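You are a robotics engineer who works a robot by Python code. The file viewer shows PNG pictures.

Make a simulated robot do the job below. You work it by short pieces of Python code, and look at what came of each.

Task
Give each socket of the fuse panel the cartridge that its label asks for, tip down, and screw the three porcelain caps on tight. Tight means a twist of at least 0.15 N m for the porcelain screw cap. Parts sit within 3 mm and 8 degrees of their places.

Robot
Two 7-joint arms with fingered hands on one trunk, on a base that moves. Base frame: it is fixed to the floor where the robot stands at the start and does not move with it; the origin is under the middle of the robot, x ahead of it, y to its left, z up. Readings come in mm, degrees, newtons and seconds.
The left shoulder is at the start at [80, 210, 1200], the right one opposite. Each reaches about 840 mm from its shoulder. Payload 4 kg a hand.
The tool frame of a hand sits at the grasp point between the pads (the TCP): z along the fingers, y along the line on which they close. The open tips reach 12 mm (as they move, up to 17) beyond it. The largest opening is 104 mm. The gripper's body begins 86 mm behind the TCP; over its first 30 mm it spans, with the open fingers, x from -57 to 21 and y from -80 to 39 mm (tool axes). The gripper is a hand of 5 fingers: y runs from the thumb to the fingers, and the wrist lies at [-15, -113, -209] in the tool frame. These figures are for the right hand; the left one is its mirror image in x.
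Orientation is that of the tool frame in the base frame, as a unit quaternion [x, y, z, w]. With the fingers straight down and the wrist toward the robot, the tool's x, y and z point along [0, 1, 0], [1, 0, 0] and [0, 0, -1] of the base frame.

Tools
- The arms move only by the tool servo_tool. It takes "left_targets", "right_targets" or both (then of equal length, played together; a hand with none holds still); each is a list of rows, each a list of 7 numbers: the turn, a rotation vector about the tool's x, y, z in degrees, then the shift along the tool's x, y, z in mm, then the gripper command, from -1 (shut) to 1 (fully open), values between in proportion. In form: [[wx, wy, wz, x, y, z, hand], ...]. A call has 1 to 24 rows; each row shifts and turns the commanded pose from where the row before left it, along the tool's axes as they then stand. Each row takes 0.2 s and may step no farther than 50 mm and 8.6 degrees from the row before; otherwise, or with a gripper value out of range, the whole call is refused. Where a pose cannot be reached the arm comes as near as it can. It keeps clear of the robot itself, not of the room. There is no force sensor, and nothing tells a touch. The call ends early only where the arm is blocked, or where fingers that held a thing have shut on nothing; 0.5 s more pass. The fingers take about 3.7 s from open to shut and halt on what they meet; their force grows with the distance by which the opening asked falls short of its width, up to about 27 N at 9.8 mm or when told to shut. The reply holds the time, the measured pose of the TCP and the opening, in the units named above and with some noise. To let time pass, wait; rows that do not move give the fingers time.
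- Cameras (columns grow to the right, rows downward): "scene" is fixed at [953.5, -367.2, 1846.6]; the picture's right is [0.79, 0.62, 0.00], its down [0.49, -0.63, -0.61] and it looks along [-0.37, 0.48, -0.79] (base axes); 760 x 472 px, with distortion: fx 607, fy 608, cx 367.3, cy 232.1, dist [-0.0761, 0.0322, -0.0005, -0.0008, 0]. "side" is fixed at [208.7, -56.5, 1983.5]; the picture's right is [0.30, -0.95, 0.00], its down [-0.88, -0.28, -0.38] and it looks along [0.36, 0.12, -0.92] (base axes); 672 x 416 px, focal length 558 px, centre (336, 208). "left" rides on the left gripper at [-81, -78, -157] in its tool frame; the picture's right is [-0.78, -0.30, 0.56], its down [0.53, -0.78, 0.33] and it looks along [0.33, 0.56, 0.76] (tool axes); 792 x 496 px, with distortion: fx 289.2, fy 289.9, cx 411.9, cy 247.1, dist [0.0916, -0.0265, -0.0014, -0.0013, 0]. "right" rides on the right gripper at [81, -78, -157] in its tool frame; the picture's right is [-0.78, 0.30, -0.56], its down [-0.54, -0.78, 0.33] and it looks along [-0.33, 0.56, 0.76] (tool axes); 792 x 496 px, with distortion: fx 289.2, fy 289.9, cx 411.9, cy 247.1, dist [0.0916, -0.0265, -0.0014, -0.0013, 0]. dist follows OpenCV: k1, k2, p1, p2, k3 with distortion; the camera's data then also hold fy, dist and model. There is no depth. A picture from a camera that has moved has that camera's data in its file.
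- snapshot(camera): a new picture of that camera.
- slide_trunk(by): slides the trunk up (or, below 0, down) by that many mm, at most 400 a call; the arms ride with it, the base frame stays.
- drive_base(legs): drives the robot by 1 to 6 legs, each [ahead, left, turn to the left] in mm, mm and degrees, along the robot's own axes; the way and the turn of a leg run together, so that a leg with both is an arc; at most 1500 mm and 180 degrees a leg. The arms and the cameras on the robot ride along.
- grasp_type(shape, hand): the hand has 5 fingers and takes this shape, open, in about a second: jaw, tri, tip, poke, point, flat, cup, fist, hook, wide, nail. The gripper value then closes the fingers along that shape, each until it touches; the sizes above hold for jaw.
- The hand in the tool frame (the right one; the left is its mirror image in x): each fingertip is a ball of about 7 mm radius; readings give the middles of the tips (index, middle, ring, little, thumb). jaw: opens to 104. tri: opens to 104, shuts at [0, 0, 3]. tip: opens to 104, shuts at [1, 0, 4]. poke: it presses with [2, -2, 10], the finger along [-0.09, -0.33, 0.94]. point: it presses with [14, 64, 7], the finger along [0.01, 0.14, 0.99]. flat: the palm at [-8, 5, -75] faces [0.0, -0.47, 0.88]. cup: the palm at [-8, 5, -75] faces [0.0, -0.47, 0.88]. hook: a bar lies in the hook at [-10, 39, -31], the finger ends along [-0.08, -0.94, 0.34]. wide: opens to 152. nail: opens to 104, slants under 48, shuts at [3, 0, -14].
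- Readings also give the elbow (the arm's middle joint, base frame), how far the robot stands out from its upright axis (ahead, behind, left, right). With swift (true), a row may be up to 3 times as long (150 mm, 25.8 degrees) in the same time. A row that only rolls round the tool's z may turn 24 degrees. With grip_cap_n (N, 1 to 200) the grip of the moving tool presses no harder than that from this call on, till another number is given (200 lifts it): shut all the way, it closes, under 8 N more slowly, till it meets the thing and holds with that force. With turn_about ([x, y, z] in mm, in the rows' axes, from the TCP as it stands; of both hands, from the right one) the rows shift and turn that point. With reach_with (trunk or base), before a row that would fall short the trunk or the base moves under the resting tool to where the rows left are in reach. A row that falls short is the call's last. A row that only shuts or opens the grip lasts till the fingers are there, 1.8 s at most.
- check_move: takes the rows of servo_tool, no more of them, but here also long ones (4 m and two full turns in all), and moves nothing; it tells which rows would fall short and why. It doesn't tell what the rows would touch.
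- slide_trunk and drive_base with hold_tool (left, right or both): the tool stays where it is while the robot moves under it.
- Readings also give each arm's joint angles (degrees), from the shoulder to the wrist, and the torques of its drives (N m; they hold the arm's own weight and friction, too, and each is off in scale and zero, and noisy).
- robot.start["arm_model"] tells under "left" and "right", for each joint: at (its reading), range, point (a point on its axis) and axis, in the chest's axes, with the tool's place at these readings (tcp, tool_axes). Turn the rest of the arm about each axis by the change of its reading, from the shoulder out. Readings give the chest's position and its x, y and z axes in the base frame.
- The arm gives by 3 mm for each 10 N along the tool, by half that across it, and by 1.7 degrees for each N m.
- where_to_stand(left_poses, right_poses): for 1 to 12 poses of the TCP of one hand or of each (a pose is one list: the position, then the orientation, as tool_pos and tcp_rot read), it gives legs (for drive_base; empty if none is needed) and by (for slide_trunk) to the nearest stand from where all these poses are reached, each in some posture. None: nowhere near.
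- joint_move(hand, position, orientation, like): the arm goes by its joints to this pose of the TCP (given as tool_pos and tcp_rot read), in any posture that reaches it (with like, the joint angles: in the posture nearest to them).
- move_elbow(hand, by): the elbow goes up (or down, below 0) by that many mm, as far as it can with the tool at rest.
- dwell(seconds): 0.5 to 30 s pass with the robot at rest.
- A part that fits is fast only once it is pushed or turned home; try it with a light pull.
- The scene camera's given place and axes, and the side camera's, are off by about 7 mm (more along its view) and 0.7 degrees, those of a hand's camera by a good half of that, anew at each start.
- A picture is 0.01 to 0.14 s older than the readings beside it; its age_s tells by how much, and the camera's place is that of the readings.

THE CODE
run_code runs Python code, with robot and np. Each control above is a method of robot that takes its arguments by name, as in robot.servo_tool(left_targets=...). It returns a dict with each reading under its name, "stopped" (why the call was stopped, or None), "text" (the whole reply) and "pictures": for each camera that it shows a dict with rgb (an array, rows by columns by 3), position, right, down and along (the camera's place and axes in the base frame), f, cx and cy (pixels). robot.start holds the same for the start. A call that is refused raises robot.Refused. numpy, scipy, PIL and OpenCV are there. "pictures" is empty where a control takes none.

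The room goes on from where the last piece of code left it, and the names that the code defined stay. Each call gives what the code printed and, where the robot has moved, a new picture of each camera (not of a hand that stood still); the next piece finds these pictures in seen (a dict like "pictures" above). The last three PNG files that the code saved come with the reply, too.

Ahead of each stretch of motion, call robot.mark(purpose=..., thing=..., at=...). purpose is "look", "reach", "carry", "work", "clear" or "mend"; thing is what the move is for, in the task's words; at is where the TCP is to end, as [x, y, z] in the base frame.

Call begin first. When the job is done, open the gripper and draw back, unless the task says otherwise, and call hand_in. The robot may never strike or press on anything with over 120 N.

Request:
begin()

```text
The code runs in /workdir/runs/start0.
time: 0.0
left_tool_pos: [329.8, 359.6, 1109.5]
left_tcp_rot: [0.707, 0.707, 0.0, 0.0]
left_opening: 103.6
left_shape: jaw
left_fingertips: [[-6.2, 58.3, 2.7], [11.9, 58.9, 4.1], [27.7, 59.5, -0.7], [43.5, 57.0, -18.4], [0.1, -59.5, 1.9]]
left_joint angles: [-95.2, -66.4, 146.6, 124.3, 80.1, -115.1, 18.2]
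left_joint torques: [0.58, -8.12, 3.08, -1.5, -0.21, 0.74, 0.1]
left_elbow: [94.7, 478.4, 1064.1]
right_tool_pos: [521.4, -388.3, 1127.4]
right_tcp_rot: [0.708, 0.707, 0.001, -0.001]
right_opening: 103.5
right_shape: jaw
right_fingertips: [[6.2, 58.0, 3.3], [-10.9, 59.0, 3.9], [-27.6, 59.5, 0.0], [-42.7, 57.0, -19.5], [0.1, -59.2, 1.7]]
right_joint angles: [67.6, 85.2, -54.6, 87.9, 72.8, -89.2, 13.5]
right_joint torques: [0.03, 12.32, 4.63, 0.82, -0.21, 0.73, 0.0]
right_elbow: [176.1, -492.0, 1160.5]
trunk travel left (down, up): [-575.0, 265.0]
robot x, y, heading: [-0.6, -0.1, -0.1]
stands out: [599.0, 270.0, 545.0, 557.0]
chest position: [2.6, -0.9, 1200.0]
chest axes: [[1.0, 0.0, -0.0019], [0.0, 1.0, 0.0001], [0.0019, -0.0001, 1.0]]
at 0 s; pictures: scene, right, left, side
```

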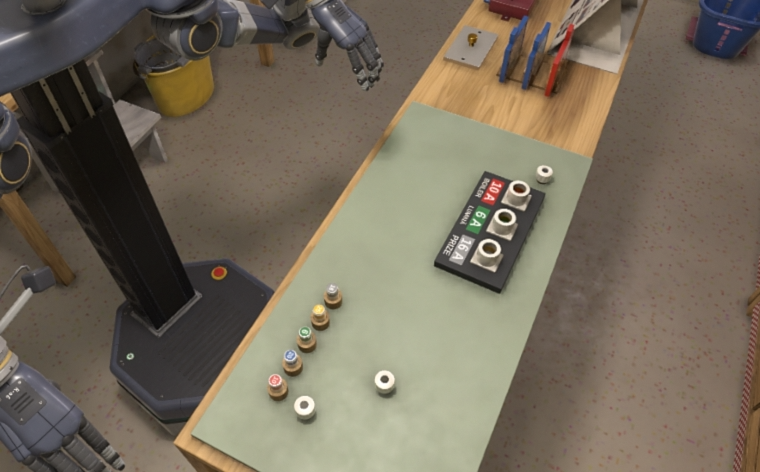

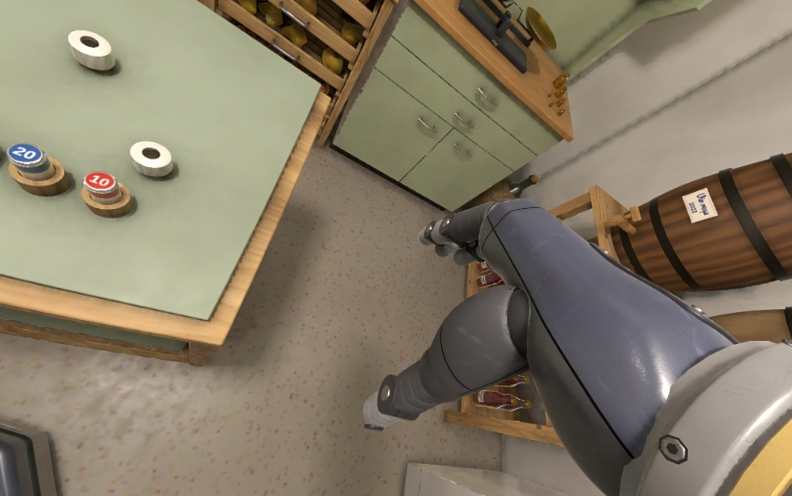

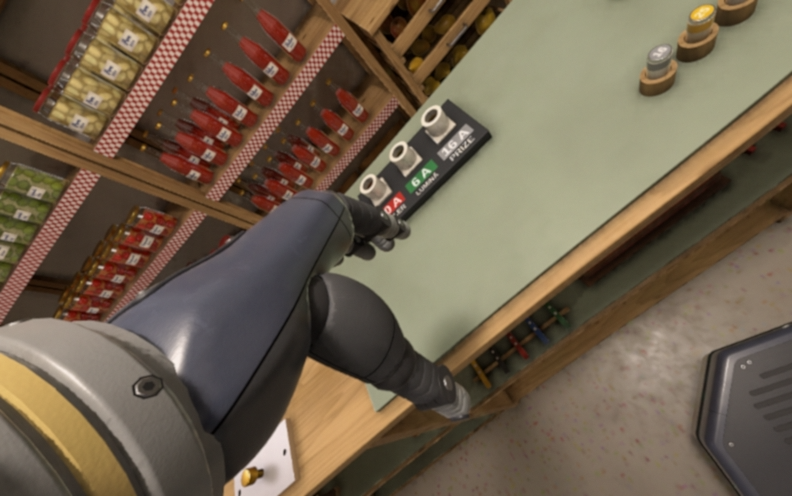

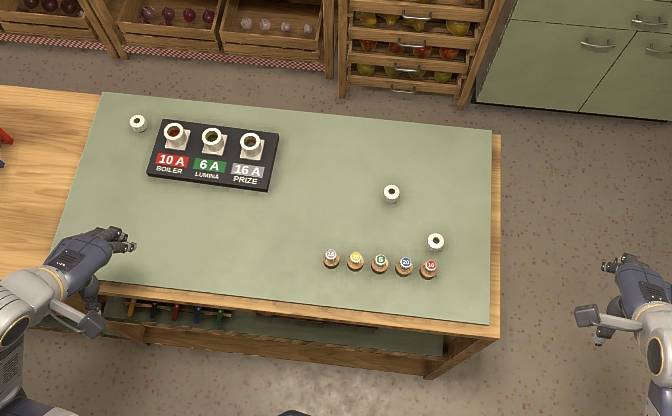

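```python
import numpy as np, cv2, json
from PIL import Image
S=robot.start
print(S.keys())
for k,v in S['pictures'].items():
    print(k,{a:(b if a!='rgb' else b.shape) for a,b in v.items()})
print(S['arm_model'])
def crop(p,box,sc,name):
    im=Image.fromarray(p['rgb']).crop(box)
    im=im.resize((im.width*sc,im.height*sc),Image.BICUBIC); im.save(name)
P0=S['pictures']
crop(P0['scene'],(420,150,580,300),6,'a.png')
crop(P0['scene'],(250,270,420,430),6,'b.png')
crop(P0['side'],(115,100,295,200),6,'c.png')
```

```text
dict_keys(['stopped', 'text', 'time', 'left_tool_pos', 'left_tcp_rot', 'left_opening', 'left_shape', 'left_fingertips', 'left_joint angles', 'left_joint torques', 'left_elbow', 'right_tool_pos', 'right_tcp_rot', 'right_opening', 'right_shape', 'right_fingertips', 'right_joint angles', 'right_joint torques', 'right_elbow', 'trunk travel left (down, up)', 'robot x, y, heading', 'stands out', 'chest position', 'chest axes', 'pictures', 'arm_model'])
scene {'position': array([ 953.5, -367.2, 1846.6]), 'right': array([0.7873, 0.6165, 0.    ]), 'down': array([ 0.4896, -0.6252, -0.6078]), 'along': array([-0.3747,  0.4785, -0.7941]), 'f': 607.0, 'cx': 367.3, 'cy': 232.1, 'fy': 608.0, 'dist': array([-0.0761,  0.0322, -0.0005, -0.0008,  0.    ]), 'model': 'radial', 'age_s': 0.078, 'rgb': (472, 760, 3)}
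right {'position': array([ 444.3, -307.9, 1285.1]), 'right': array([ 0.2976, -0.7757,  0.5565]), 'down': array([-0.7773, -0.5353, -0.3304]), 'along': array([ 0.5543, -0.3343, -0.7622]), 'f': 289.2, 'cx': 411.9, 'cy': 247.1, 'fy': 289.9, 'dist': array([ 0.0916, -0.0265, -0.0014, -0.0013,  0.    ]), 'model': 'radial', 'age_s': 0.095, 'rgb': (496, 792, 3)}
left {'position': array([ 253.6,  278.2, 1266.8]), 'right': array([-0.2968, -0.7769, -0.5553]), 'down': array([-0.7773,  0.5343, -0.3322]), 'along': array([ 0.5548,  0.333 , -0.7625]), 'f': 289.2, 'cx': 411.9, 'cy': 247.1, 'fy': 289.9, 'dist': array([ 0.0916, -0.0265, -0.0014, -0.0013,  0.    ]), 'model': 'radial', 'age_s': 0.08, 'rgb': (496, 792, 3)}
side {'position': array([ 208.7,  -56.5, 1983.5]), 'right': array([ 0.3029, -0.953 ,  0.    ]), 'down': array([-0.8811, -0.2801, -0.3811]), 'along': array([ 0.3632,  0.1155, -0.9245]), 'f': 558.2, 'cx': 336.0, 'cy': 208.0, 'age_s': 0.078, 'rgb': (416, 672, 3)}
{'left': {'at': [-95.17, -66.45, 146.57, 124.31, 80.06, -115.12, 18.15], 'range': [[-107.0, 107.0], [-66.0, 124.0], [-147.0, 147.0], [2.0, 147.0], [-164.0, 164.0], [-115.0, 115.0], [-172.0, 172.0]], 'point': [[77.6, 210.1, 70.2], [77.8, 210.1, 0.2], [85.3, 292.2, -35.7], [91.2, 478.3, -134.9], [124.6, 433.0, -54.6], [212.3, 375.7, 120.4], [254.5, 375.6, 64.6]], 'axis': [[-0.0019, 0.0001, 1.0], [-0.9959, 0.0901, -0.0019], [-0.0833, -0.9129, 0.3995], [0.8122, -0.2945, -0.5036], [-0.4299, 0.2812, -0.8579], [-0.2481, -0.9505, -0.1873], [-0.6034, 0.0004, 0.7974]], 'slides': [False, False, False, False, False, False, False], 'tcp': [326.2, 360.5, -88.6], 'tool_axes': [[-0.0004, 1.0, -0.0008], [1.0, 0.0004, 0.002], [0.002, -0.0008, -1.0]]}, 'right': {'at': [67.59, 85.21, -54.56, 87.92, 72.84, -89.21, 13.5], 'range': [[-107.0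, 107.0], [-66.0, 124.0], [-147.0, 147.0], [2.0, 147.0], [-164.0, 164.0], [-115.0, 115.0], [-172.0, 172.0]], 'point': [[77.6, -209.9, 70.3], [77.8, -209.9, 0.3], [112.0, -292.8, -7.2], [176.4, -491.6, -36.2], [244.6, -450.7, 21.2], [404.5, -403.4, 138.7], [446.7, -403.4, 82.8]], 'axis': [[0.0019, -0.0001, -1.0], [-0.9245, -0.3812, -0.0017], [0.38, -0.9213, -0.0828], [-0.5116, -0.2839, 0.8109], [0.7839, 0.2322, 0.5759], [0.1852, -0.9727, 0.1401], [0.6034, 0.0, -0.7975]], 'slides': [False, False, False, False, False, False, False], 'tcp': [518.4, -388.3, -70.3], 'tool_axes': [[0.001, 1.0, 0.0008], [1.0, -0.001, 0.002], [0.002, 0.0008, -1.0]]}}
at 0 s; pictures: a.png, b.png, c.png
```

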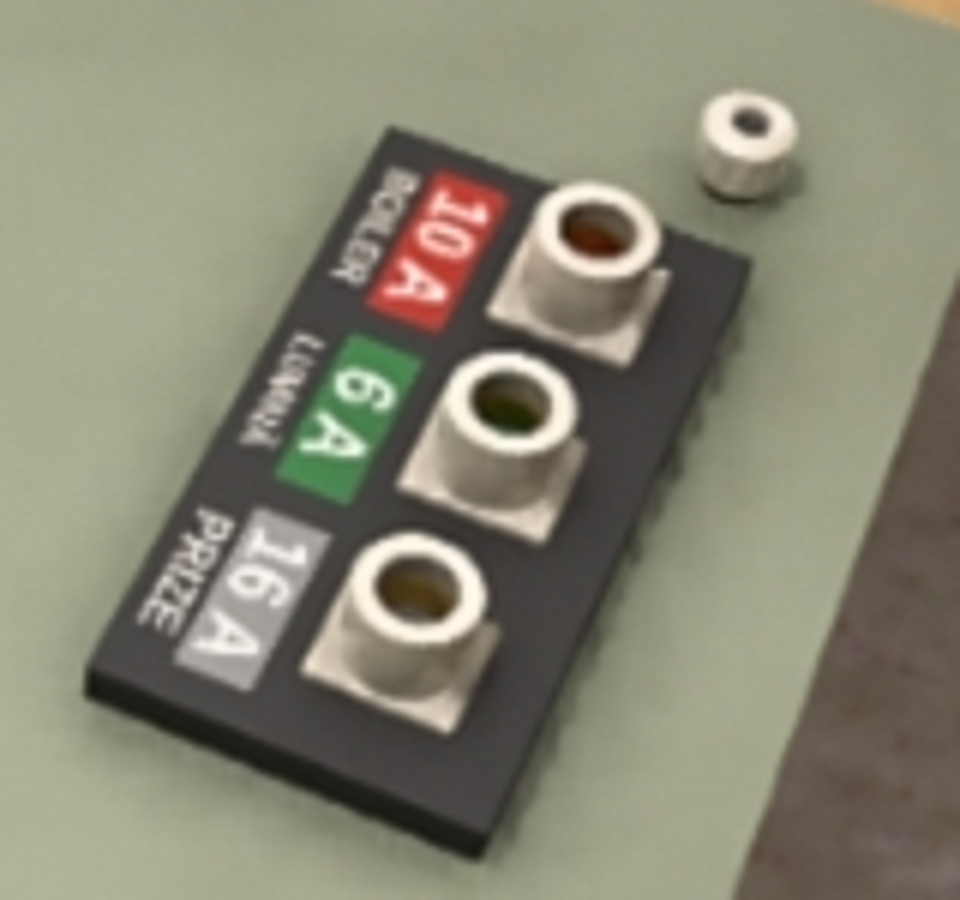

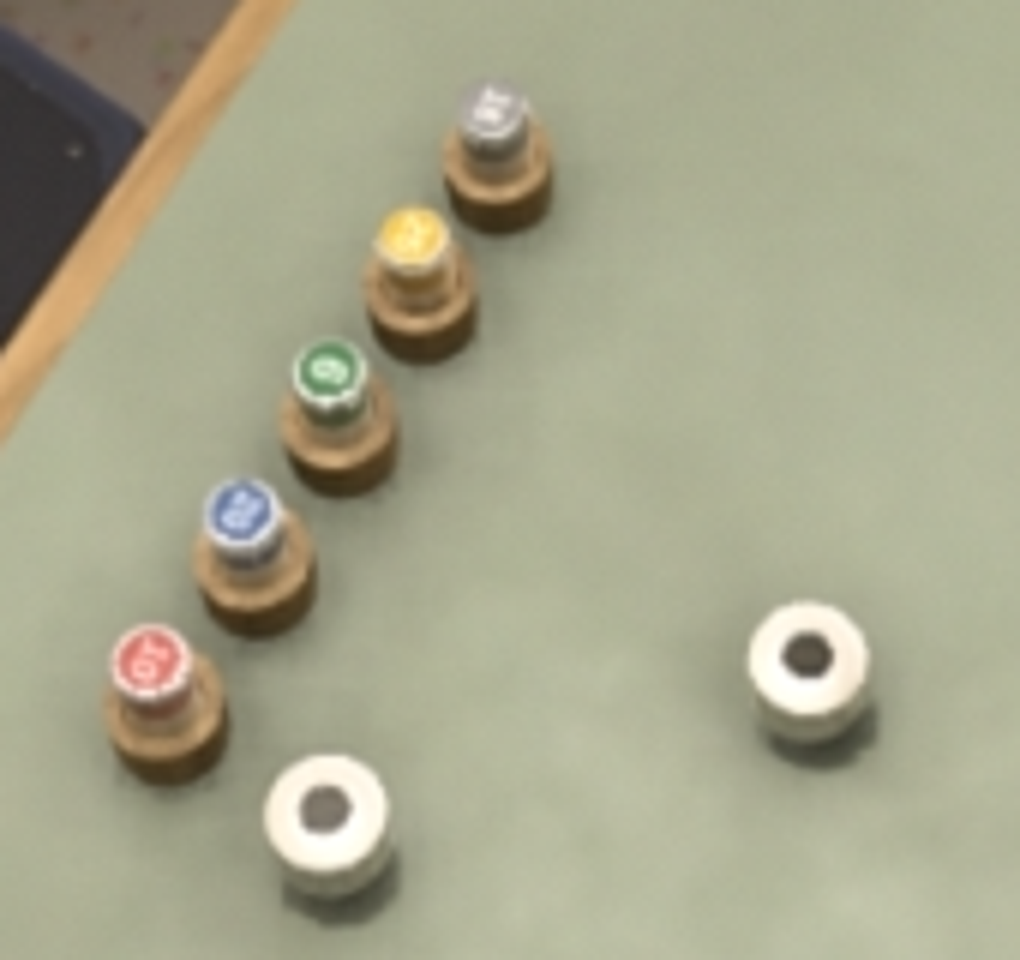

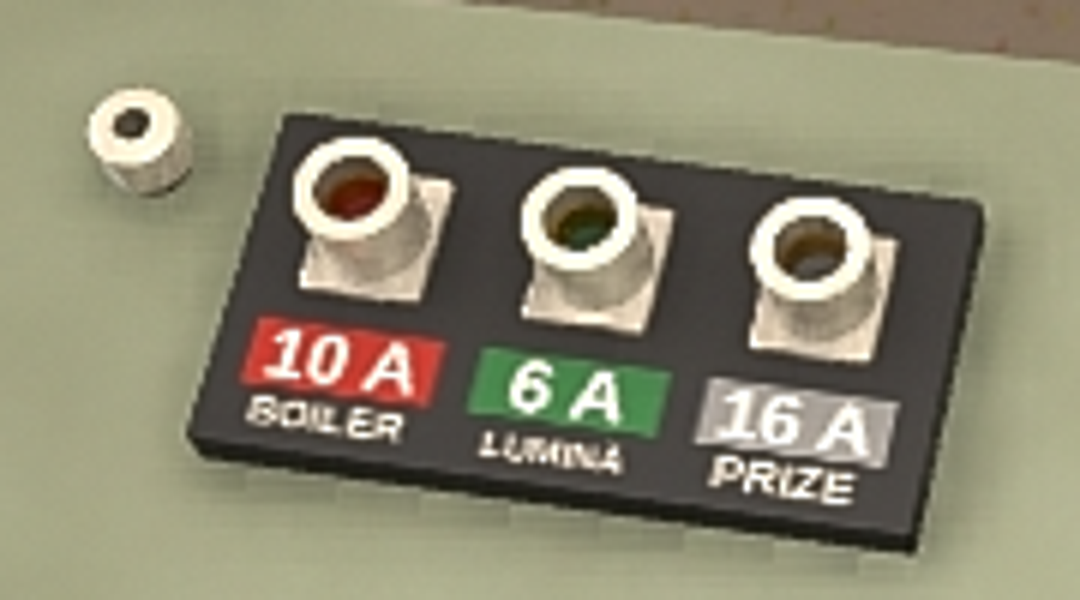

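```python
crop(P0['right'],(0,15,200,235),5,'a.png')
crop(P0['side'],(310,175,460,290),7,'b.png')
crop(P0['left'],(340,0,792,230),3,'c.png')
```

```text
at 0 s; pictures: a.png, b.png, c.png
```

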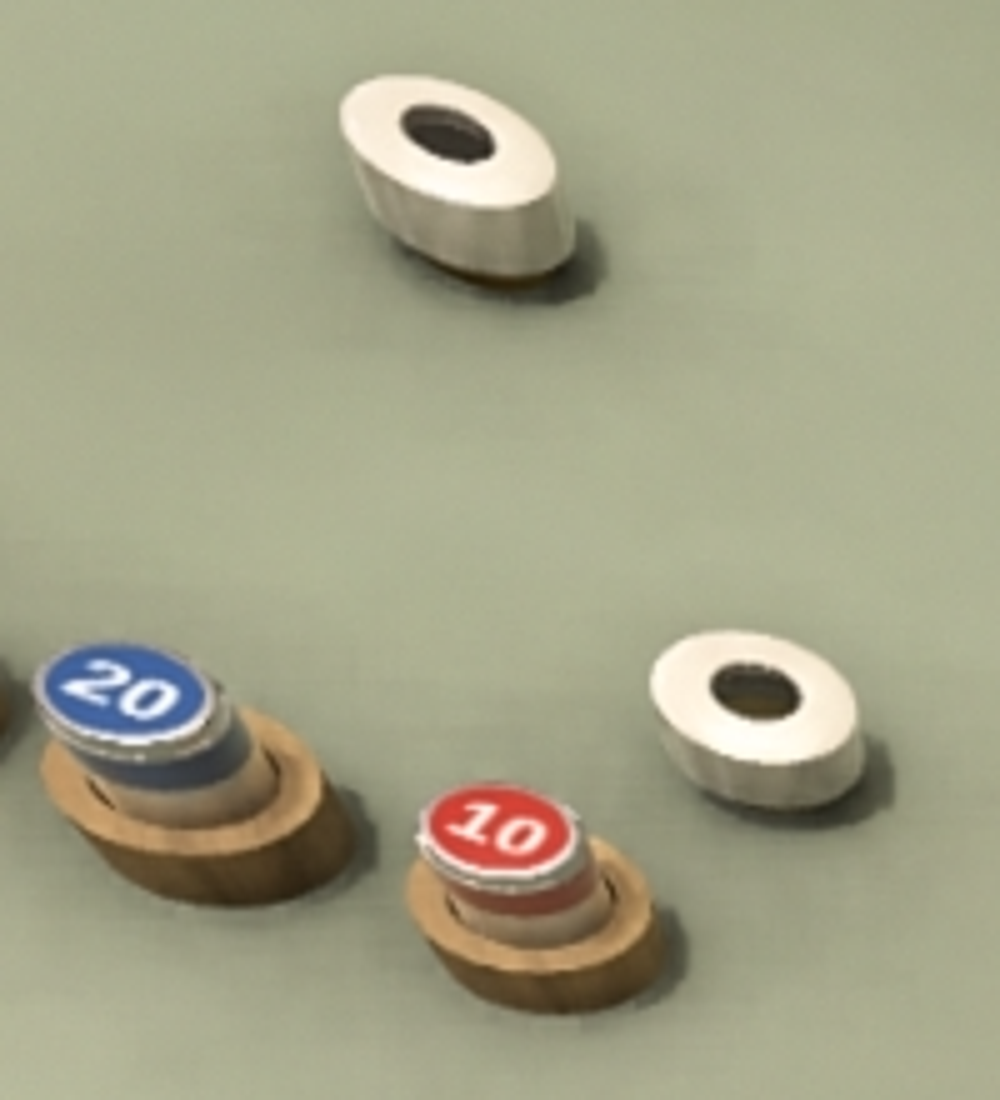

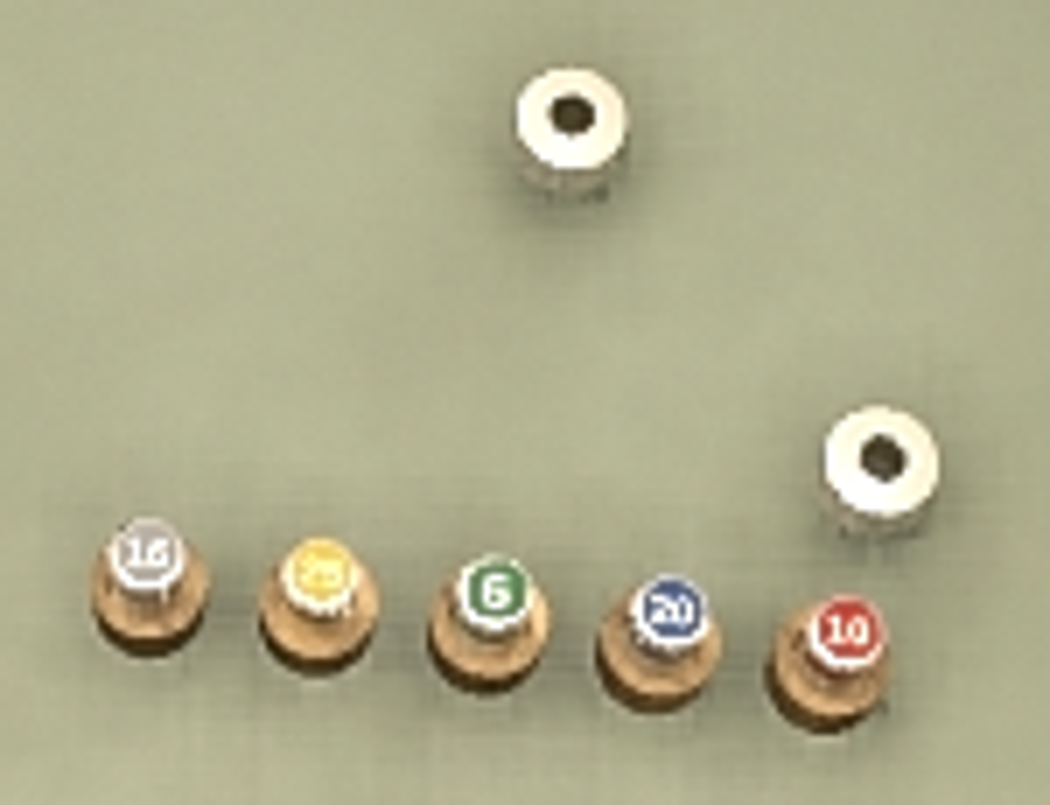

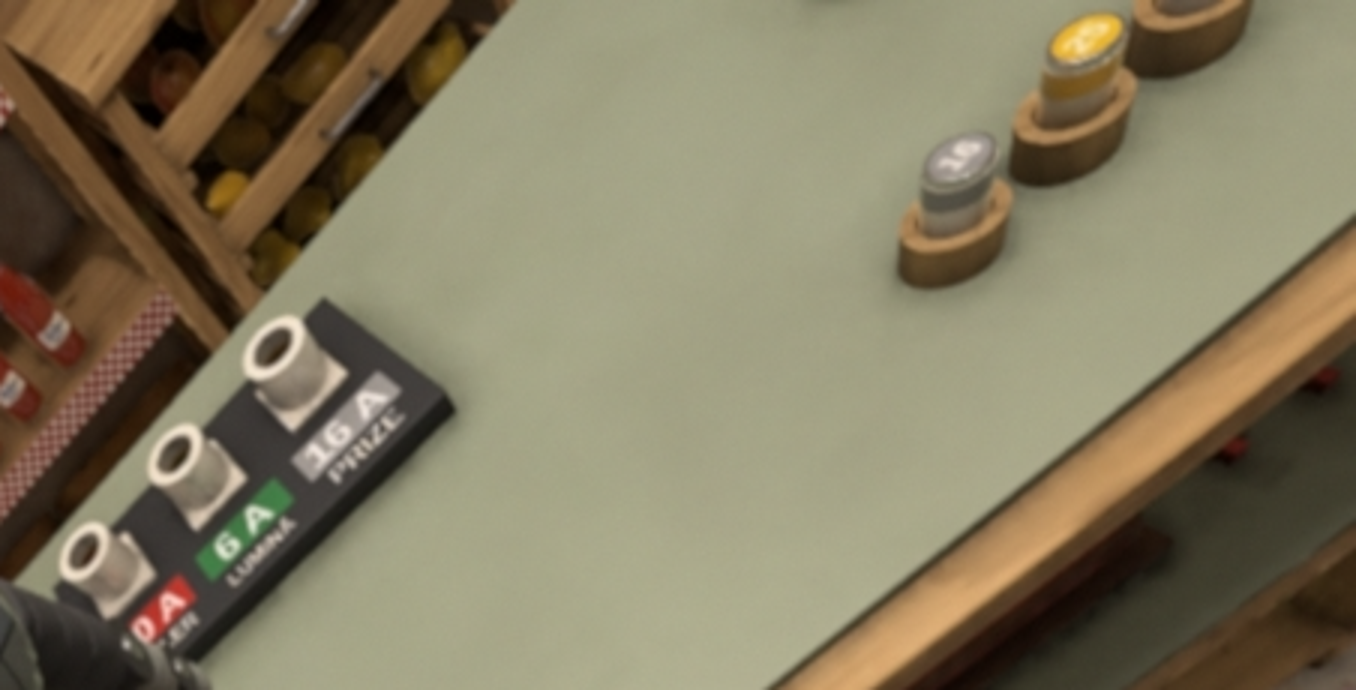

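```python
from scipy.spatial.transform import Rotation as Rot
from scipy.optimize import least_squares
np.set_printoptions(precision=2,suppress=True,linewidth=160)
def camK(p):
    return np.array([[p['f'],0,p['cx']],[0,p.get('fy',p['f']),p['cy']],[0,0,1.]]), np.array(p.get('dist',np.zeros(5)),float)
def camR(p):
    R=np.stack([p['right'],p['down'],p['along']],1).astype(float)
    u,s,vt=np.linalg.svd(R); return u@vt
def ray(p,uv):
    K,d=camK(p)
    x=cv2.undistortPointsIter(np.array([[uv]],float),K,d,None,None,(3,100,1e-9))[0,0]
    v=camR(p)@np.array([x[0],x[1],1]); return np.array(p['position'],float),v/np.linalg.norm(v)
def proj(p,X):
    K,d=camK(p); X=np.atleast_2d(np.array(X,float))
    Xc=(X-p['position'])@camR(p)
    return cv2.projectPoints(Xc,np.zeros(3),np.zeros(3),K,d)[0][:,0]
def tri(obs):
    A=np.zeros((3,3));b=np.zeros(3);rs=[ray(p,uv) for p,uv in obs]
    for o,v in rs:
        M=np.eye(3)-np.outer(v,v);A+=M;b+=M@o
    X=np.linalg.solve(A,b)
    return X,[np.linalg.norm(np.cross(X-o,v)) for o,v in rs]
def onz(p,uv,z):
    o,v=ray(p,uv); return o+v*(z-o[2])/v[2]
def c2(box,sc,u,v): return (box[0]+(u+.5)/sc-.5, box[1]+(v+.5)/sc-.5)
sa=lambda u,v:('scene',c2((420,150),6,u,v)); sb=lambda u,v:('scene',c2((250,270),6,u,v))
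da=lambda u,v:('side',c2((115,100),6,u,v)); db=lambda u,v:('side',c2((310,175),7,u,v))
ra=lambda u,v:('right',c2((0,15),5,u,v)); la=lambda u,v:('left',c2((340,0),3,u,v))
OBS={
's10':[sa(595,230),da(352,187),la(86,556)],
's6':[sa(511,403),da(579,217),la(178,457)],
's16':[sa(417,588),da(810,247),la(275,349)],
'capL':[sa(748,129),da(134,128)],
'capM':[sb(808,659),db(571,118),ra(448,141)],
'capR':[sb(327,813),db(881,461),ra(755,698)],
'c16':[sb(492,109),db(147,552),la(960,157)],
'c25':[sb(413,238),db(319,573),la(1087,39)],
'c6':[sb(330,371),db(495,590)],
'c20':[sb(241,512),db(671,609),ra(124,692)],
'c10':[sb(151,661),db(846,632),ra(497,828)],
'pNR':[sa(86,668),da(917,538),la(446,391)],
'pFR':[sa(487,836),da(985,205),la(323,299)],
'pFL':[sa(752,260),da(286,115)],
'pNL':[sa(389,126),da(188,436)],
}
for k,o in OBS.items():
    X,r=tri([(P0[c],uv) for c,uv in o]); X2,r2=tri([(P0[c],uv) for c,uv in o[:2]]);print(k,X,np.array(r),X2)
```

```text
s10 [691.13 470.4  920.19] [1.09 1.42 1.54] [691.27 468.97 923.24]
s6 [705.92 386.34 920.28] [1.08 0.53 1.6 ] [706.07 386.97 920.75]
s16 [720.21 302.41 921.23] [0.97 0.68 0.65] [720.31 303.21 920.36]
capL [702.88 571.68 894.79] [0.1 0.1] [702.88 571.68 894.79]
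capM [714.   -18.33 884.59] [2.31 2.59 0.91] [714.37 -18.7  884.82]
capR [ 635.72 -135.38  880.6 ] [2.87 3.38 1.34] [ 636.27 -135.91  880.95]
c16 [536.72  56.97 911.13] [2.4  4.16 2.84] [535.42  59.52 902.83]
c25 [546.48   8.05 910.94] [3.05 4.85 3.27] [545.13  10.69 901.09]
c6 [555.49 -38.82 902.14] [1.67 1.67] [555.49 -38.82 902.14]
c20 [564.35 -87.67 902.49] [2.05 2.51 2.29] [565.4  -88.43 902.27]
c10 [ 574.37 -136.77  900.56] [2.51 3.29 1.97] [ 575.07 -137.56  899.94]
pNR [641.58 237.83 881.4 ] [1.46 3.23 1.94] [641.03 238.78 877.89]
pFR [777.37 261.82 881.72] [1.31 2.91 1.61] [777.15 261.54 880.64]
pFL [730.88 525.89 883.98] [0.66 0.66] [730.88 525.89 883.98]
pNL [595.66 503.42 882.72] [0.1 0.1] [595.66 503.42 882.72]
at 0 s; pictures: none, as the robot has not moved
```

```python
def snap(cam,n=4):
    ps=[];rs=[]
    for i in range(n):
        r=robot.snapshot(camera=cam); ps.append(r['pictures'][cam]); rs.append(r)
    p=dict(ps[0]); p['rgb']=np.mean([q['rgb'].astype(float) for q in ps],0).round().astype(np.uint8)
    for k in ['position','right','down','along']: p[k]=np.mean([q[k] for q in ps],0)
    p['cam']=cam
    return p,rs
A0={}
for c in ['scene','side','left','right']:
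    A0[c],rs=snap(c,6)
    print(c,np.std([r['pictures'][c]['position'] for r in rs],0),A0[c]['position'])
print(rs[-1]['text']); print(rs[-1].keys())
def rect(p,c,half=35,s=6):
    # top view: up=+x, left=+y
    n=int(2*half*s); g=(np.arange(n)+.5)/s-half
    X=np.stack([c[0]-g[:,None]+0*g[None,:], c[1]-g[None,:]+0*g[:,None], np.full((n,n),c[2])],-1).reshape(-1,3)
    uv=proj(p,X).reshape(n,n,2).astype(np.float32)
    return cv2.remap(p['rgb'],uv[...,0],uv[...,1],cv2.INTER_CUBIC)
Image.fromarray(A0['scene']['rgb']).resize((1520,944),Image.BICUBIC).save('a.png')
Image.fromarray(A0['side']['rgb']).resize((1344,832),Image.BICUBIC).save('b.png')
```

```text
scene [0. 0. 0.] [ 953.5 -367.2 1846.6]
side [0. 0. 0.] [ 208.7  -56.5 1983.5]
left [0. 0. 0.] [ 253.6  278.2 1266.8]
right [0. 0. 0.] [ 444.3 -307.9 1285.1]
taken
dict_keys(['stopped', 'text', 'taken', 'pictures'])
at 0 s; pictures: a.png, b.png
```

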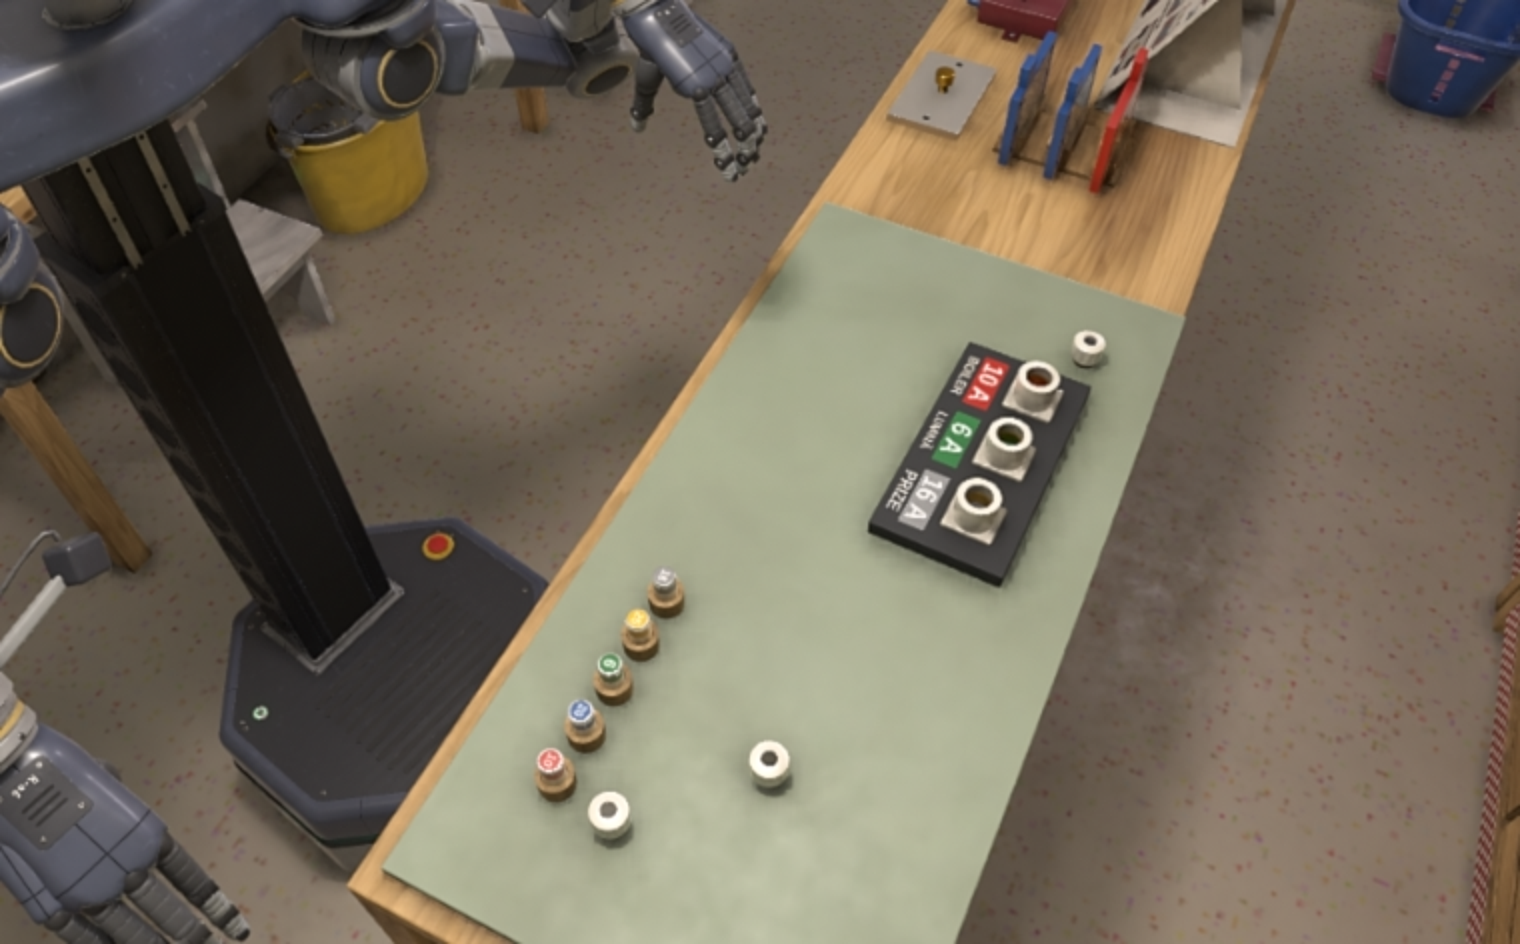

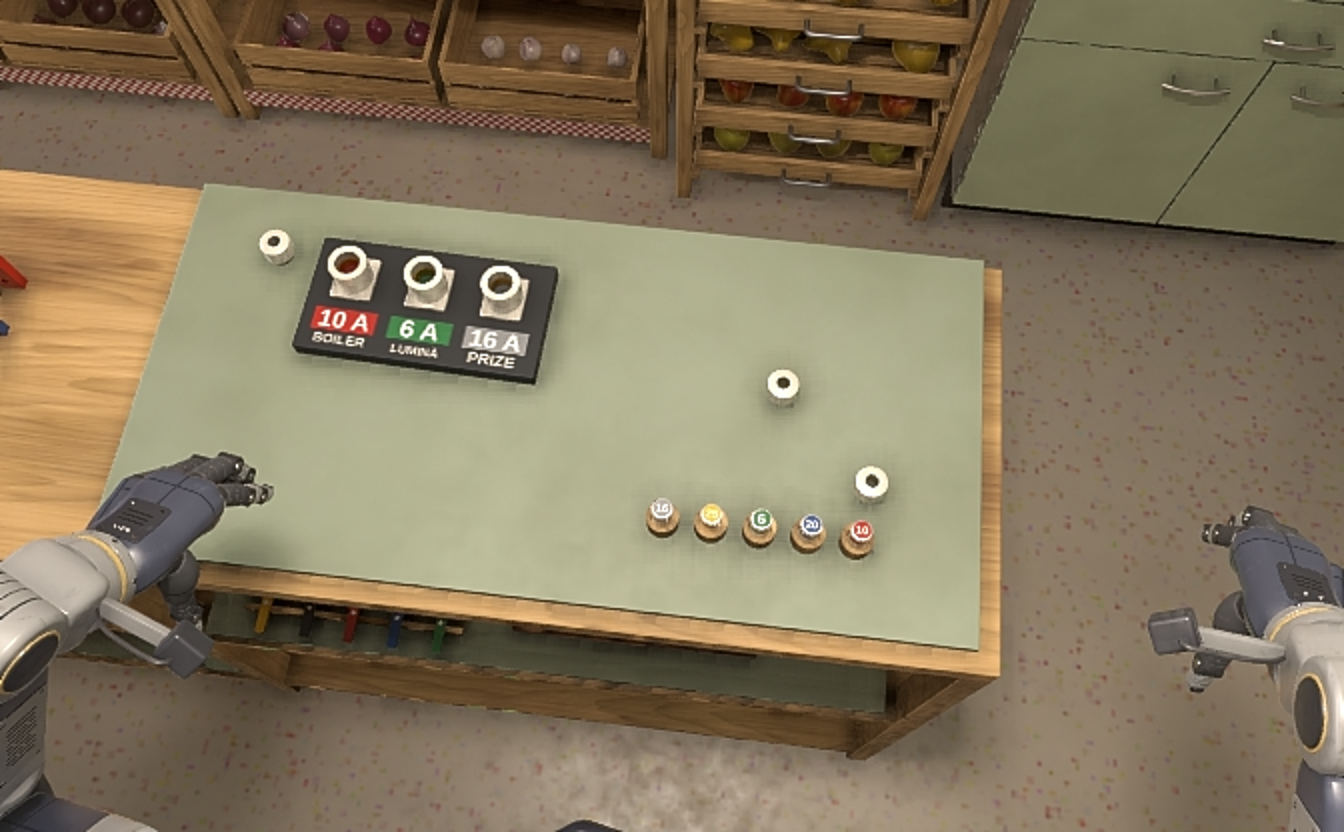

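```python
h=lambda u,v:((u+.5)/2-.5,(v+.5)/2-.5)
OBS['mNR']=[('scene',h(384,868)),('side',h(979,648)),('right',(208.5,319))]
OBS['mFR']=[('side',h(984,260)),('right',(322,83))]
OBS['mFL']=[('scene',h(1185,320)),('side',h(205,184))]
OBS['mNL']=[('scene',h(826,203)),('left',(376,410))]
OB=[]  # name,pic,uv,sigma
for k,o in OBS.items():
    for c,uv in o: OB.append((k,A0[c],np.array(uv),0.8 if k[0] in 'pm' else 0.35))
def grp(k):
    if k.startswith('cap'): return 'cap'
    return k[0]
def corr(p,d):
    q=dict(p); R=camR(p)
    q['position']=np.array(p['position'])+R@d[:3]
    R2=R@Rot.from_rotvec(np.radians(d[3:])).as_matrix()
    q['right'],q['down'],q['along']=R2.T
    return q
CAMS=['scene','side','left','right']
def bundle(OB,verbose=True):
    names=sorted({o[0] for o in OB}); gs=sorted({grp(k) for k in names})
    X0={k:tri([(o[1],o[2]) for o in OB if o[0]==k])[0] for k in names}
    x0=np.r_[np.zeros(24),np.concatenate([X0[k][:2] for k in names]),[np.mean([X0[k][2] for k in names if grp(k)==g]) for g in gs]]
    def un(x):
        D={c:x[6*i:6*i+6] for i,c in enumerate(CAMS)}
        Z=dict(zip(gs,x[24+2*len(names):]))
        return D,{k:np.r_[x[24+2*i:26+2*i],Z[grp(k)]] for i,k in enumerate(names)}
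    def f(x):
        D,X=un(x); r=[]
        for k,p,uv,s in OB: r.append((proj(corr(p,D[p['cam']]),X[k])[0]-uv)/s)
        for c in CAMS:
            s=np.array([4,4,7,.4,.4,.4])*(1 if c in('scene','side') else .6)
            r.append(D[c]/s)
        return np.concatenate(r)
    s=least_squares(f,x0,loss='soft_l1',f_scale=2); D,X=un(s.x)
    sd=np.sqrt(np.diag(np.linalg.inv(s.jac.T@s.jac))); Ds,Xs=un(sd)
    if verbose:
        print('cost',s.cost,len(s.fun),'max',np.abs(s.fun).max())
        for c in CAMS: print(c,D[c],Ds[c])
        for k in names: print(k,X[k],Xs[k])
    return D,X
D,X=bundle(OB)
C=lambda p:corr(p,D[p['cam']])
def gridded(im,half,s,rs=()):
    im=im.copy();n=im.shape[0]
    for r in rs: cv2.circle(im,(int((n/2-.5)*16),int((n/2-.5)*16)),int(r*s*16),(255,0,255),1,cv2.LINE_AA,4)
    return im
rows=[]
for ks,cs,rs in [(['s10','s6','s16'],['side','scene'],(13,22)),(['capM','capR'],['side','scene','right'],(17,)),(['c20','c10'],['side','scene','right'],(11,))]:
    rows.append(np.hstack([gridded(rect(C(A0[c]),X[k],35,4),35,4,rs) for k in ks for c in cs]))
Image.fromarray(np.vstack(rows)).save('a.png')
```

```text
cost 18.523952049080687 124 max 2.4843067834860215
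scene [-0.39 -2.63 -5.11 -0.02 -0.17  0.82] [3.33 3.43 4.43 0.18 0.2  0.2 ]
side [ 2.12  1.32  3.04  0.08 -0.02 -0.3 ] [3.4  3.44 3.92 0.19 0.17 0.18]
left [ 0.87  1.24 -2.69  0.03 -0.17  0.6 ] [2.14 2.27 2.99 0.21 0.2  0.19]
right [-0.23 -2.19  3.41  0.07 -0.09  0.02] [2.07 2.15 3.14 0.2  0.21 0.19]
c10 [ 572.28 -140.09  912.07] [2.74 2.09 3.93]
c16 [533.48  55.67 912.07] [2.68 2.17 3.93]
c20 [562.63 -91.54 912.07] [2.71 2.11 3.93]
c25 [542.89   6.57 912.07] [2.69 2.18 3.93]
c6 [552.95 -42.12 912.07] [2.72 2.11 3.93]
capL [702.68 571.2  891.06] [3.87 4.41 4.06]
capM [711.28 -22.26 891.06] [3.22 2.19 4.06]
capR [ 632.66 -138.58  891.06] [2.93 2.1  4.06]
mFL [765.   700.74 861.67] [4.62 5.82 4.78]
mFR [ 947.8  -198.84  861.67] [5.36 2.79 4.78]
mNL [328.62 614.92 861.67] [3.14 5.37 4.78]
mNR [ 506.38 -285.24  861.67] [2.81 2.47 4.78]
pFL [730.48 524.67 881.12] [4.08 4.4  4.27]
pFR [775.64 259.76 881.12] [3.85 3.06 4.27]
pNL [594.84 501.81 881.12] [3.6  4.23 4.27]
pNR [639.63 236.49 881.12] [3.31 2.83 4.27]
s10 [690.37 468.58 920.22] [3.6  3.73 3.94]
s16 [718.98 300.56 920.22] [3.46 2.94 3.94]
s6 [704.81 384.41 920.22] [3.52 3.3  3.94]
at 0 s; pictures: a.png
```

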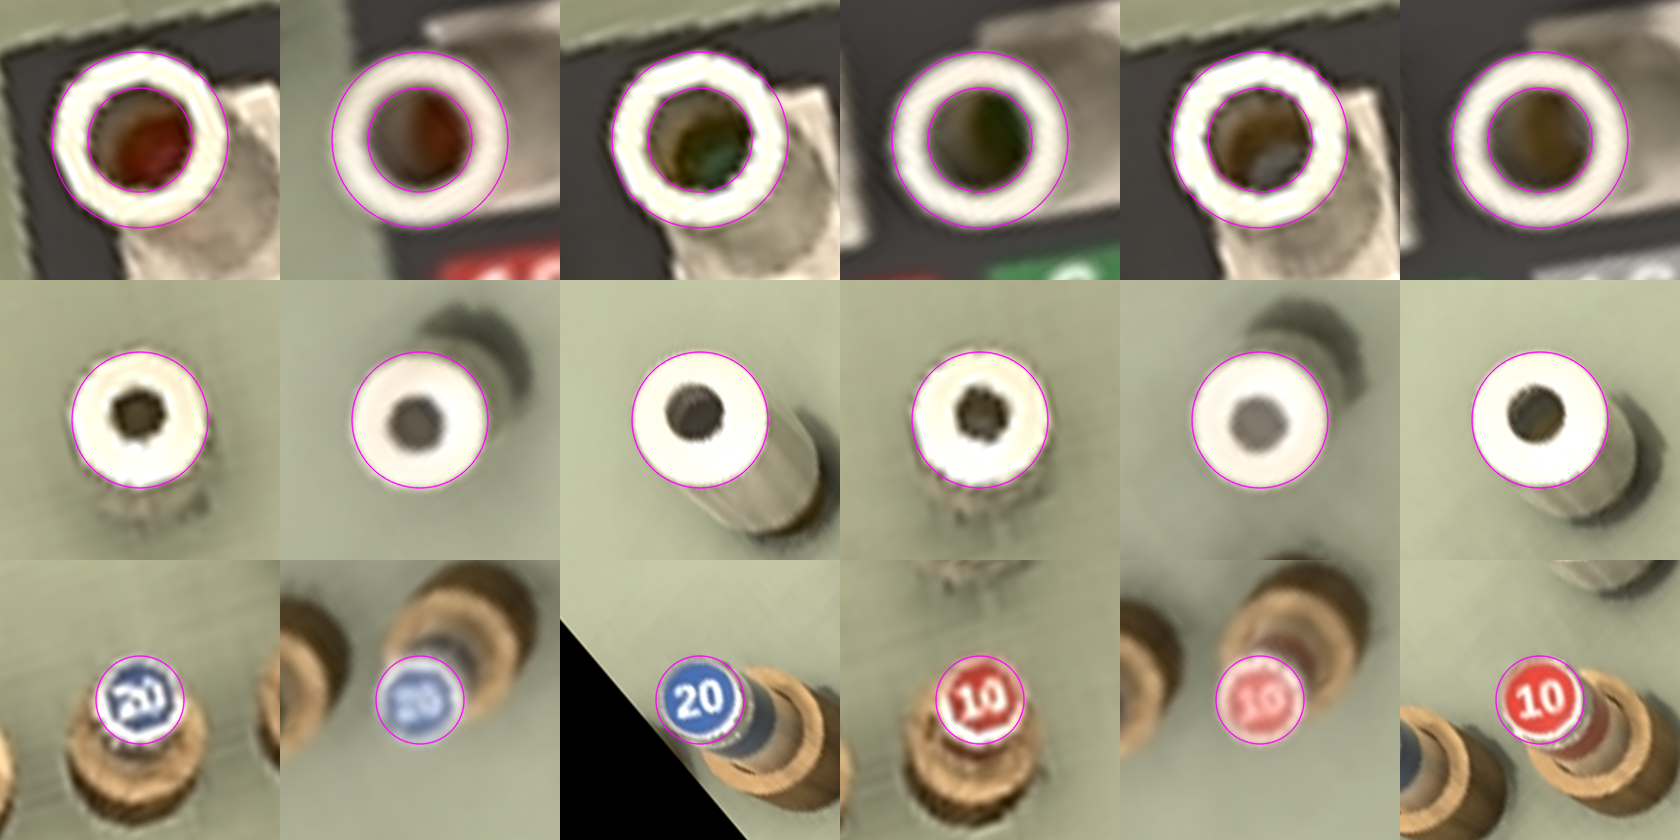

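```python
for z in (150,200,250,300):
    print(z,[onz(C(A0['scene']),h(*uv),z)[:2].round() for uv in [(232,622),(220,735),(300,812),(460,518),(375,525)]],
      [onz(C(A0['left']),uv,z)[:2].round() for uv in [(712,352),(703,432)]],[onz(C(A0['right']),uv,z)[:2].round() for uv in [(45,432)]],onz(C(A0['side']),(292,410),z)[:2].round())
n=X['mNL']-X['mNR']; TH=np.degrees(np.arctan2(-n[0],n[1])); print('table angle',TH)
U=np.array([np.cos(np.radians(TH)),np.sin(np.radians(TH)),0]);V=np.array([-U[1],U[0],0])
e=onz(C(A0['side']),h(999,675),860);print('corner',e,e@U,e@V)
e=onz(C(A0['side']),h(862,759),0);print('foot',e,e@U,e@V)
for k in X: print(k,round(X[k]@U),round(X[k]@V))
for uv in [(890,120),(1003,160),(1098,190)]:
    e=onz(C(A0['scene']),h(*uv),862);print(e,e@U,e@V)
AM=S['arm_model']
def fk(q,hand='right'):
    m=AM[hand]; R=np.eye(3);t=np.zeros(3);pts=[]
    for i in range(7):
        a=np.array(m['axis'][i]);p=np.array(m['point'][i]); pts.append(R@p+t)
        Ri=Rot.from_rotvec(a/np.linalg.norm(a)*np.radians(q[i]-m['at'][i])).as_matrix()
        t=R@(p-Ri@p)+t; R=R@Ri
    return R@np.array(m['tcp'])+t,R@np.array(m['tool_axes']).T,pts
p,R,pts=fk(S['right_joint angles']);print(p,np.linalg.norm(pts[3]-pts[1]),np.linalg.norm(pts[5]-pts[3]))
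for e in (2,15,25,35): 
    q=list(S['right_joint angles']);q[3]=e;pts=fk(q)[2];print(e,np.linalg.norm(pts[5]-pts[1]))
def Rdown(psi):
    a=np.radians(psi); y=np.array([np.cos(a),np.sin(a),0]);z=np.array([0,0,-1.]);return np.stack([np.cross(y,z),y,z],1)
def quat(R): return Rot.from_matrix(R).as_quat().tolist()
poses=[list(X[k]+[0,0,dz])+quat(Rdown(ps)) for k,dz,ps in [('c10',0,0),('c16',0,11),('capR',0,-20),('capM',0,-10),('capL',0,35),('s10',20,85),('s10',20,-35),('s16',20,70),('s16',20,-50)]]
print(robot.where_to_stand(right_poses=poses)['text'])
```

```text
150 [array([-313.,  -98.]), array([-168., -238.]), array([  26., -243.]), array([-161.,  277.]), array([-268.,  177.])] [array([248.,  95.]), array([106., 227.])] [array([ 268., -124.])] [247.  93.]
200 [array([-276., -106.]), array([-135., -242.]), array([  54., -246.]), array([-129.,  258.]), array([-233.,  161.])] [array([248., 103.]), array([112., 229.])] [array([ 276., -133.])] [246.  89.]
250 [array([-239., -114.]), array([-102., -246.]), array([  81., -250.]), array([-96., 239.]), array([-197.,  145.])] [array([248., 111.]), array([119., 231.])] [array([ 284., -141.])] [245.  85.]
300 [array([-202., -122.]), array([ -69., -249.]), array([ 108., -254.]), array([-63., 220.]), array([-161.,  129.])] [array([248., 119.]), array([125., 234.])] [array([ 292., -149.])] [244.  81.]
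table angle 11.170747704260647
corner [ 486.76 -310.92  860.  ] 417.3042271272113 -399.3263912129168
foot [ 488.52 -310.93    0.  ] 419.030221749123 -399.68501847544087
c10 534 -248
c16 534 -49
c20 534 -199
c25 534 -99
c6 534 -148
capL 800 424
capM 693 -160
capR 594 -259
mFL 886 539
mFR 891 -379
mNL 442 540
mNR 442 -378
pFL 818 373
pFR 811 105
pNL 681 377
pNR 673 108
s10 768 326
s16 764 156
s6 766 241
[299.08 802.79 862.  ] 448.9438292463741 729.6363788025755
[459.43 820.71 862.  ] 609.7207691760784 716.1506903067881
[583.62 841.98 862.  ] 735.6825950391532 712.9622185970012
[ 518.43 -388.6   -70.58] 300.6810582298789 300.6640336725066
2 599.2240642986546
15 589.6597026572421
25 577.1339554637773
35 560.2158703983224
legs: [[75.0, 225.0, 0.0], [0.0, 0.0, 60.0]]
by: 0.0
at 0 s; pictures: scene, side
```

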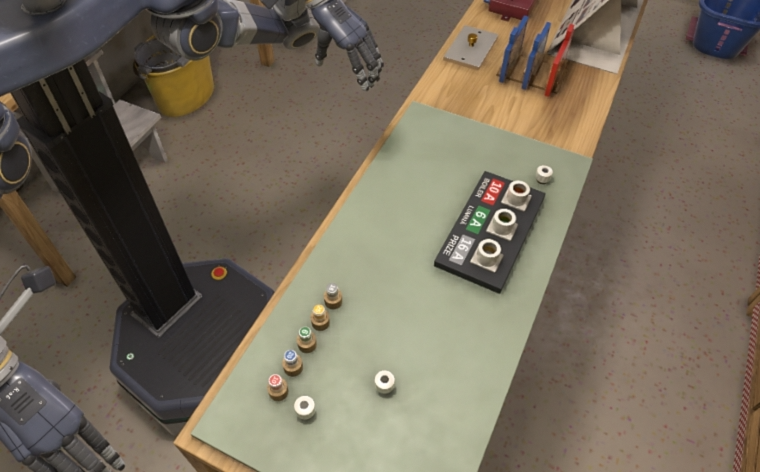

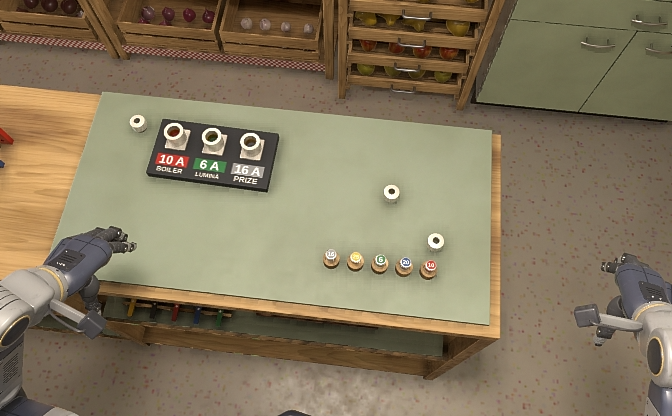

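```python
RNG=np.array(AM['right']['range'])
_ax=np.array(AM['right']['axis']);_ax/=np.linalg.norm(_ax,axis=1)[:,None];_pt=np.array(AM['right']['point']);_at=np.array(AM['right']['at'])
def rod(a,t):
    K=np.array([[0,-a[2],a[1]],[a[2],0,-a[0]],[-a[1],a[0],0]]);return np.eye(3)+np.sin(t)*K+(1-np.cos(t))*K@K
_tcp=np.array(AM['right']['tcp']);_ta=np.array(AM['right']['tool_axes']).T
def fkj(q):
    R=np.eye(3);t=np.zeros(3);P=[];Ax=[]
    for i in range(7):
        P.append(R@_pt[i]+t);Ax.append(R@_ax[i]);Ri=rod(_ax[i],np.radians(q[i]-_at[i]))
        t=R@(_pt[i]-Ri@_pt[i])+t;R=R@Ri
    p=R@_tcp+t;P=np.array(P);Ax=np.array(Ax)
    return p,R@_ta,np.vstack([np.cross(Ax,p-P).T,Ax.T]),P,Ax
def ik(pc,Rc,q0):
    q=np.array(q0,float)
    for it in range(60):
        p,R,J,_,_=fkj(q); e=np.r_[pc-p,300*Rot.from_matrix(Rc@R.T).as_rotvec()];J=J.copy();J[3:]*=300
        Jp=J.T@np.linalg.inv(J@J.T+100*np.eye(6))
        g=np.exp(np.clip(-(q-RNG[:,0])/12,-50,1))-np.exp(np.clip(-(RNG[:,1]-q)/12,-50,1))
        dq=np.degrees(Jp@e)+((np.eye(7)-np.linalg.pinv(J)@J)@g*25 if it<52 else 0)
        q+=dq*min(1,15/np.abs(dq).max())
    return q,np.linalg.norm(e),np.min(np.r_[q-RNG[:,0],RNG[:,1]-q])
tasks=[('c10',0,0),('c10',70,0),('c16',0,5),('c16',80,5),('capR',0,-10),('capM',0,0),('capL',0,50),('s10',15,120),('s10',15,-50),('s16',15,100),('s16',15,-70)]
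for hd in (11,25,40):
  for vs in (100,180):
    for zc in (1200,1300):
        Rb=Rot.from_euler('z',hd,degrees=True).as_matrix()
        off=Rb@[80,-210,0]; b=85*U+(vs-off@V)*V+[0,0,zc]
        out=[]
        for k,dz,ps in tasks:
            q,e,m=ik(Rb.T@(X[k]+[0,0,dz]-b),Rb.T@Rdown(ps),S['right_joint angles']); out.append(int(m) if e<1 else -99)
        print(hd,vs,zc,b[:2].round(),out)
```

```text
11 100 1200 [ 23. 321.] [30, 27, 22, 24, 32, 47, -99, -99, -99, -99, 6]
11 100 1300 [ 23. 321.] [31, 31, 18, 21, 33, 47, -99, -99, -99, -99, -99]
11 180 1200 [  8. 399.] [29, 28, 29, 24, 35, 41, 12, -99, 11, -99, 20]
11 180 1300 [  8. 399.] [30, 29, 34, 30, 33, 27, -99, -99, -99, -99, 5]
25 100 1200 [ 28. 296.] [20, 14, 17, 11, 33, 31, 25, -99, 15, 26, 17]
25 100 1300 [ 28. 296.] [34, 24, 11, 21, 35, 31, 0, -99, -99, 13, 20]
25 180 1200 [ 13. 374.] [25, 18, 17, 10, 30, 31, 40, -99, 20, 17, 19]
25 180 1300 [ 13. 374.] [32, 28, 34, 20, 28, 31, 26, -99, 26, -99, 22]
40 100 1200 [ 36. 257.] [12, 4, 13, 0, 25, 31, 44, 20, 17, 32, 18]
40 100 1300 [ 36. 257.] [27, 16, 0, -1, 39, 38, 31, 0, 22, 37, 19]
40 180 1200 [ 20. 336.] [16, 8, 10, 0, 30, 33, 56, 25, 20, 27, 20]
40 180 1300 [ 20. 336.] [29, 20, 30, 14, 32, 33, 45, 15, 21, 32, 20]
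at 0 s; pictures: none, as the robot has not moved
```

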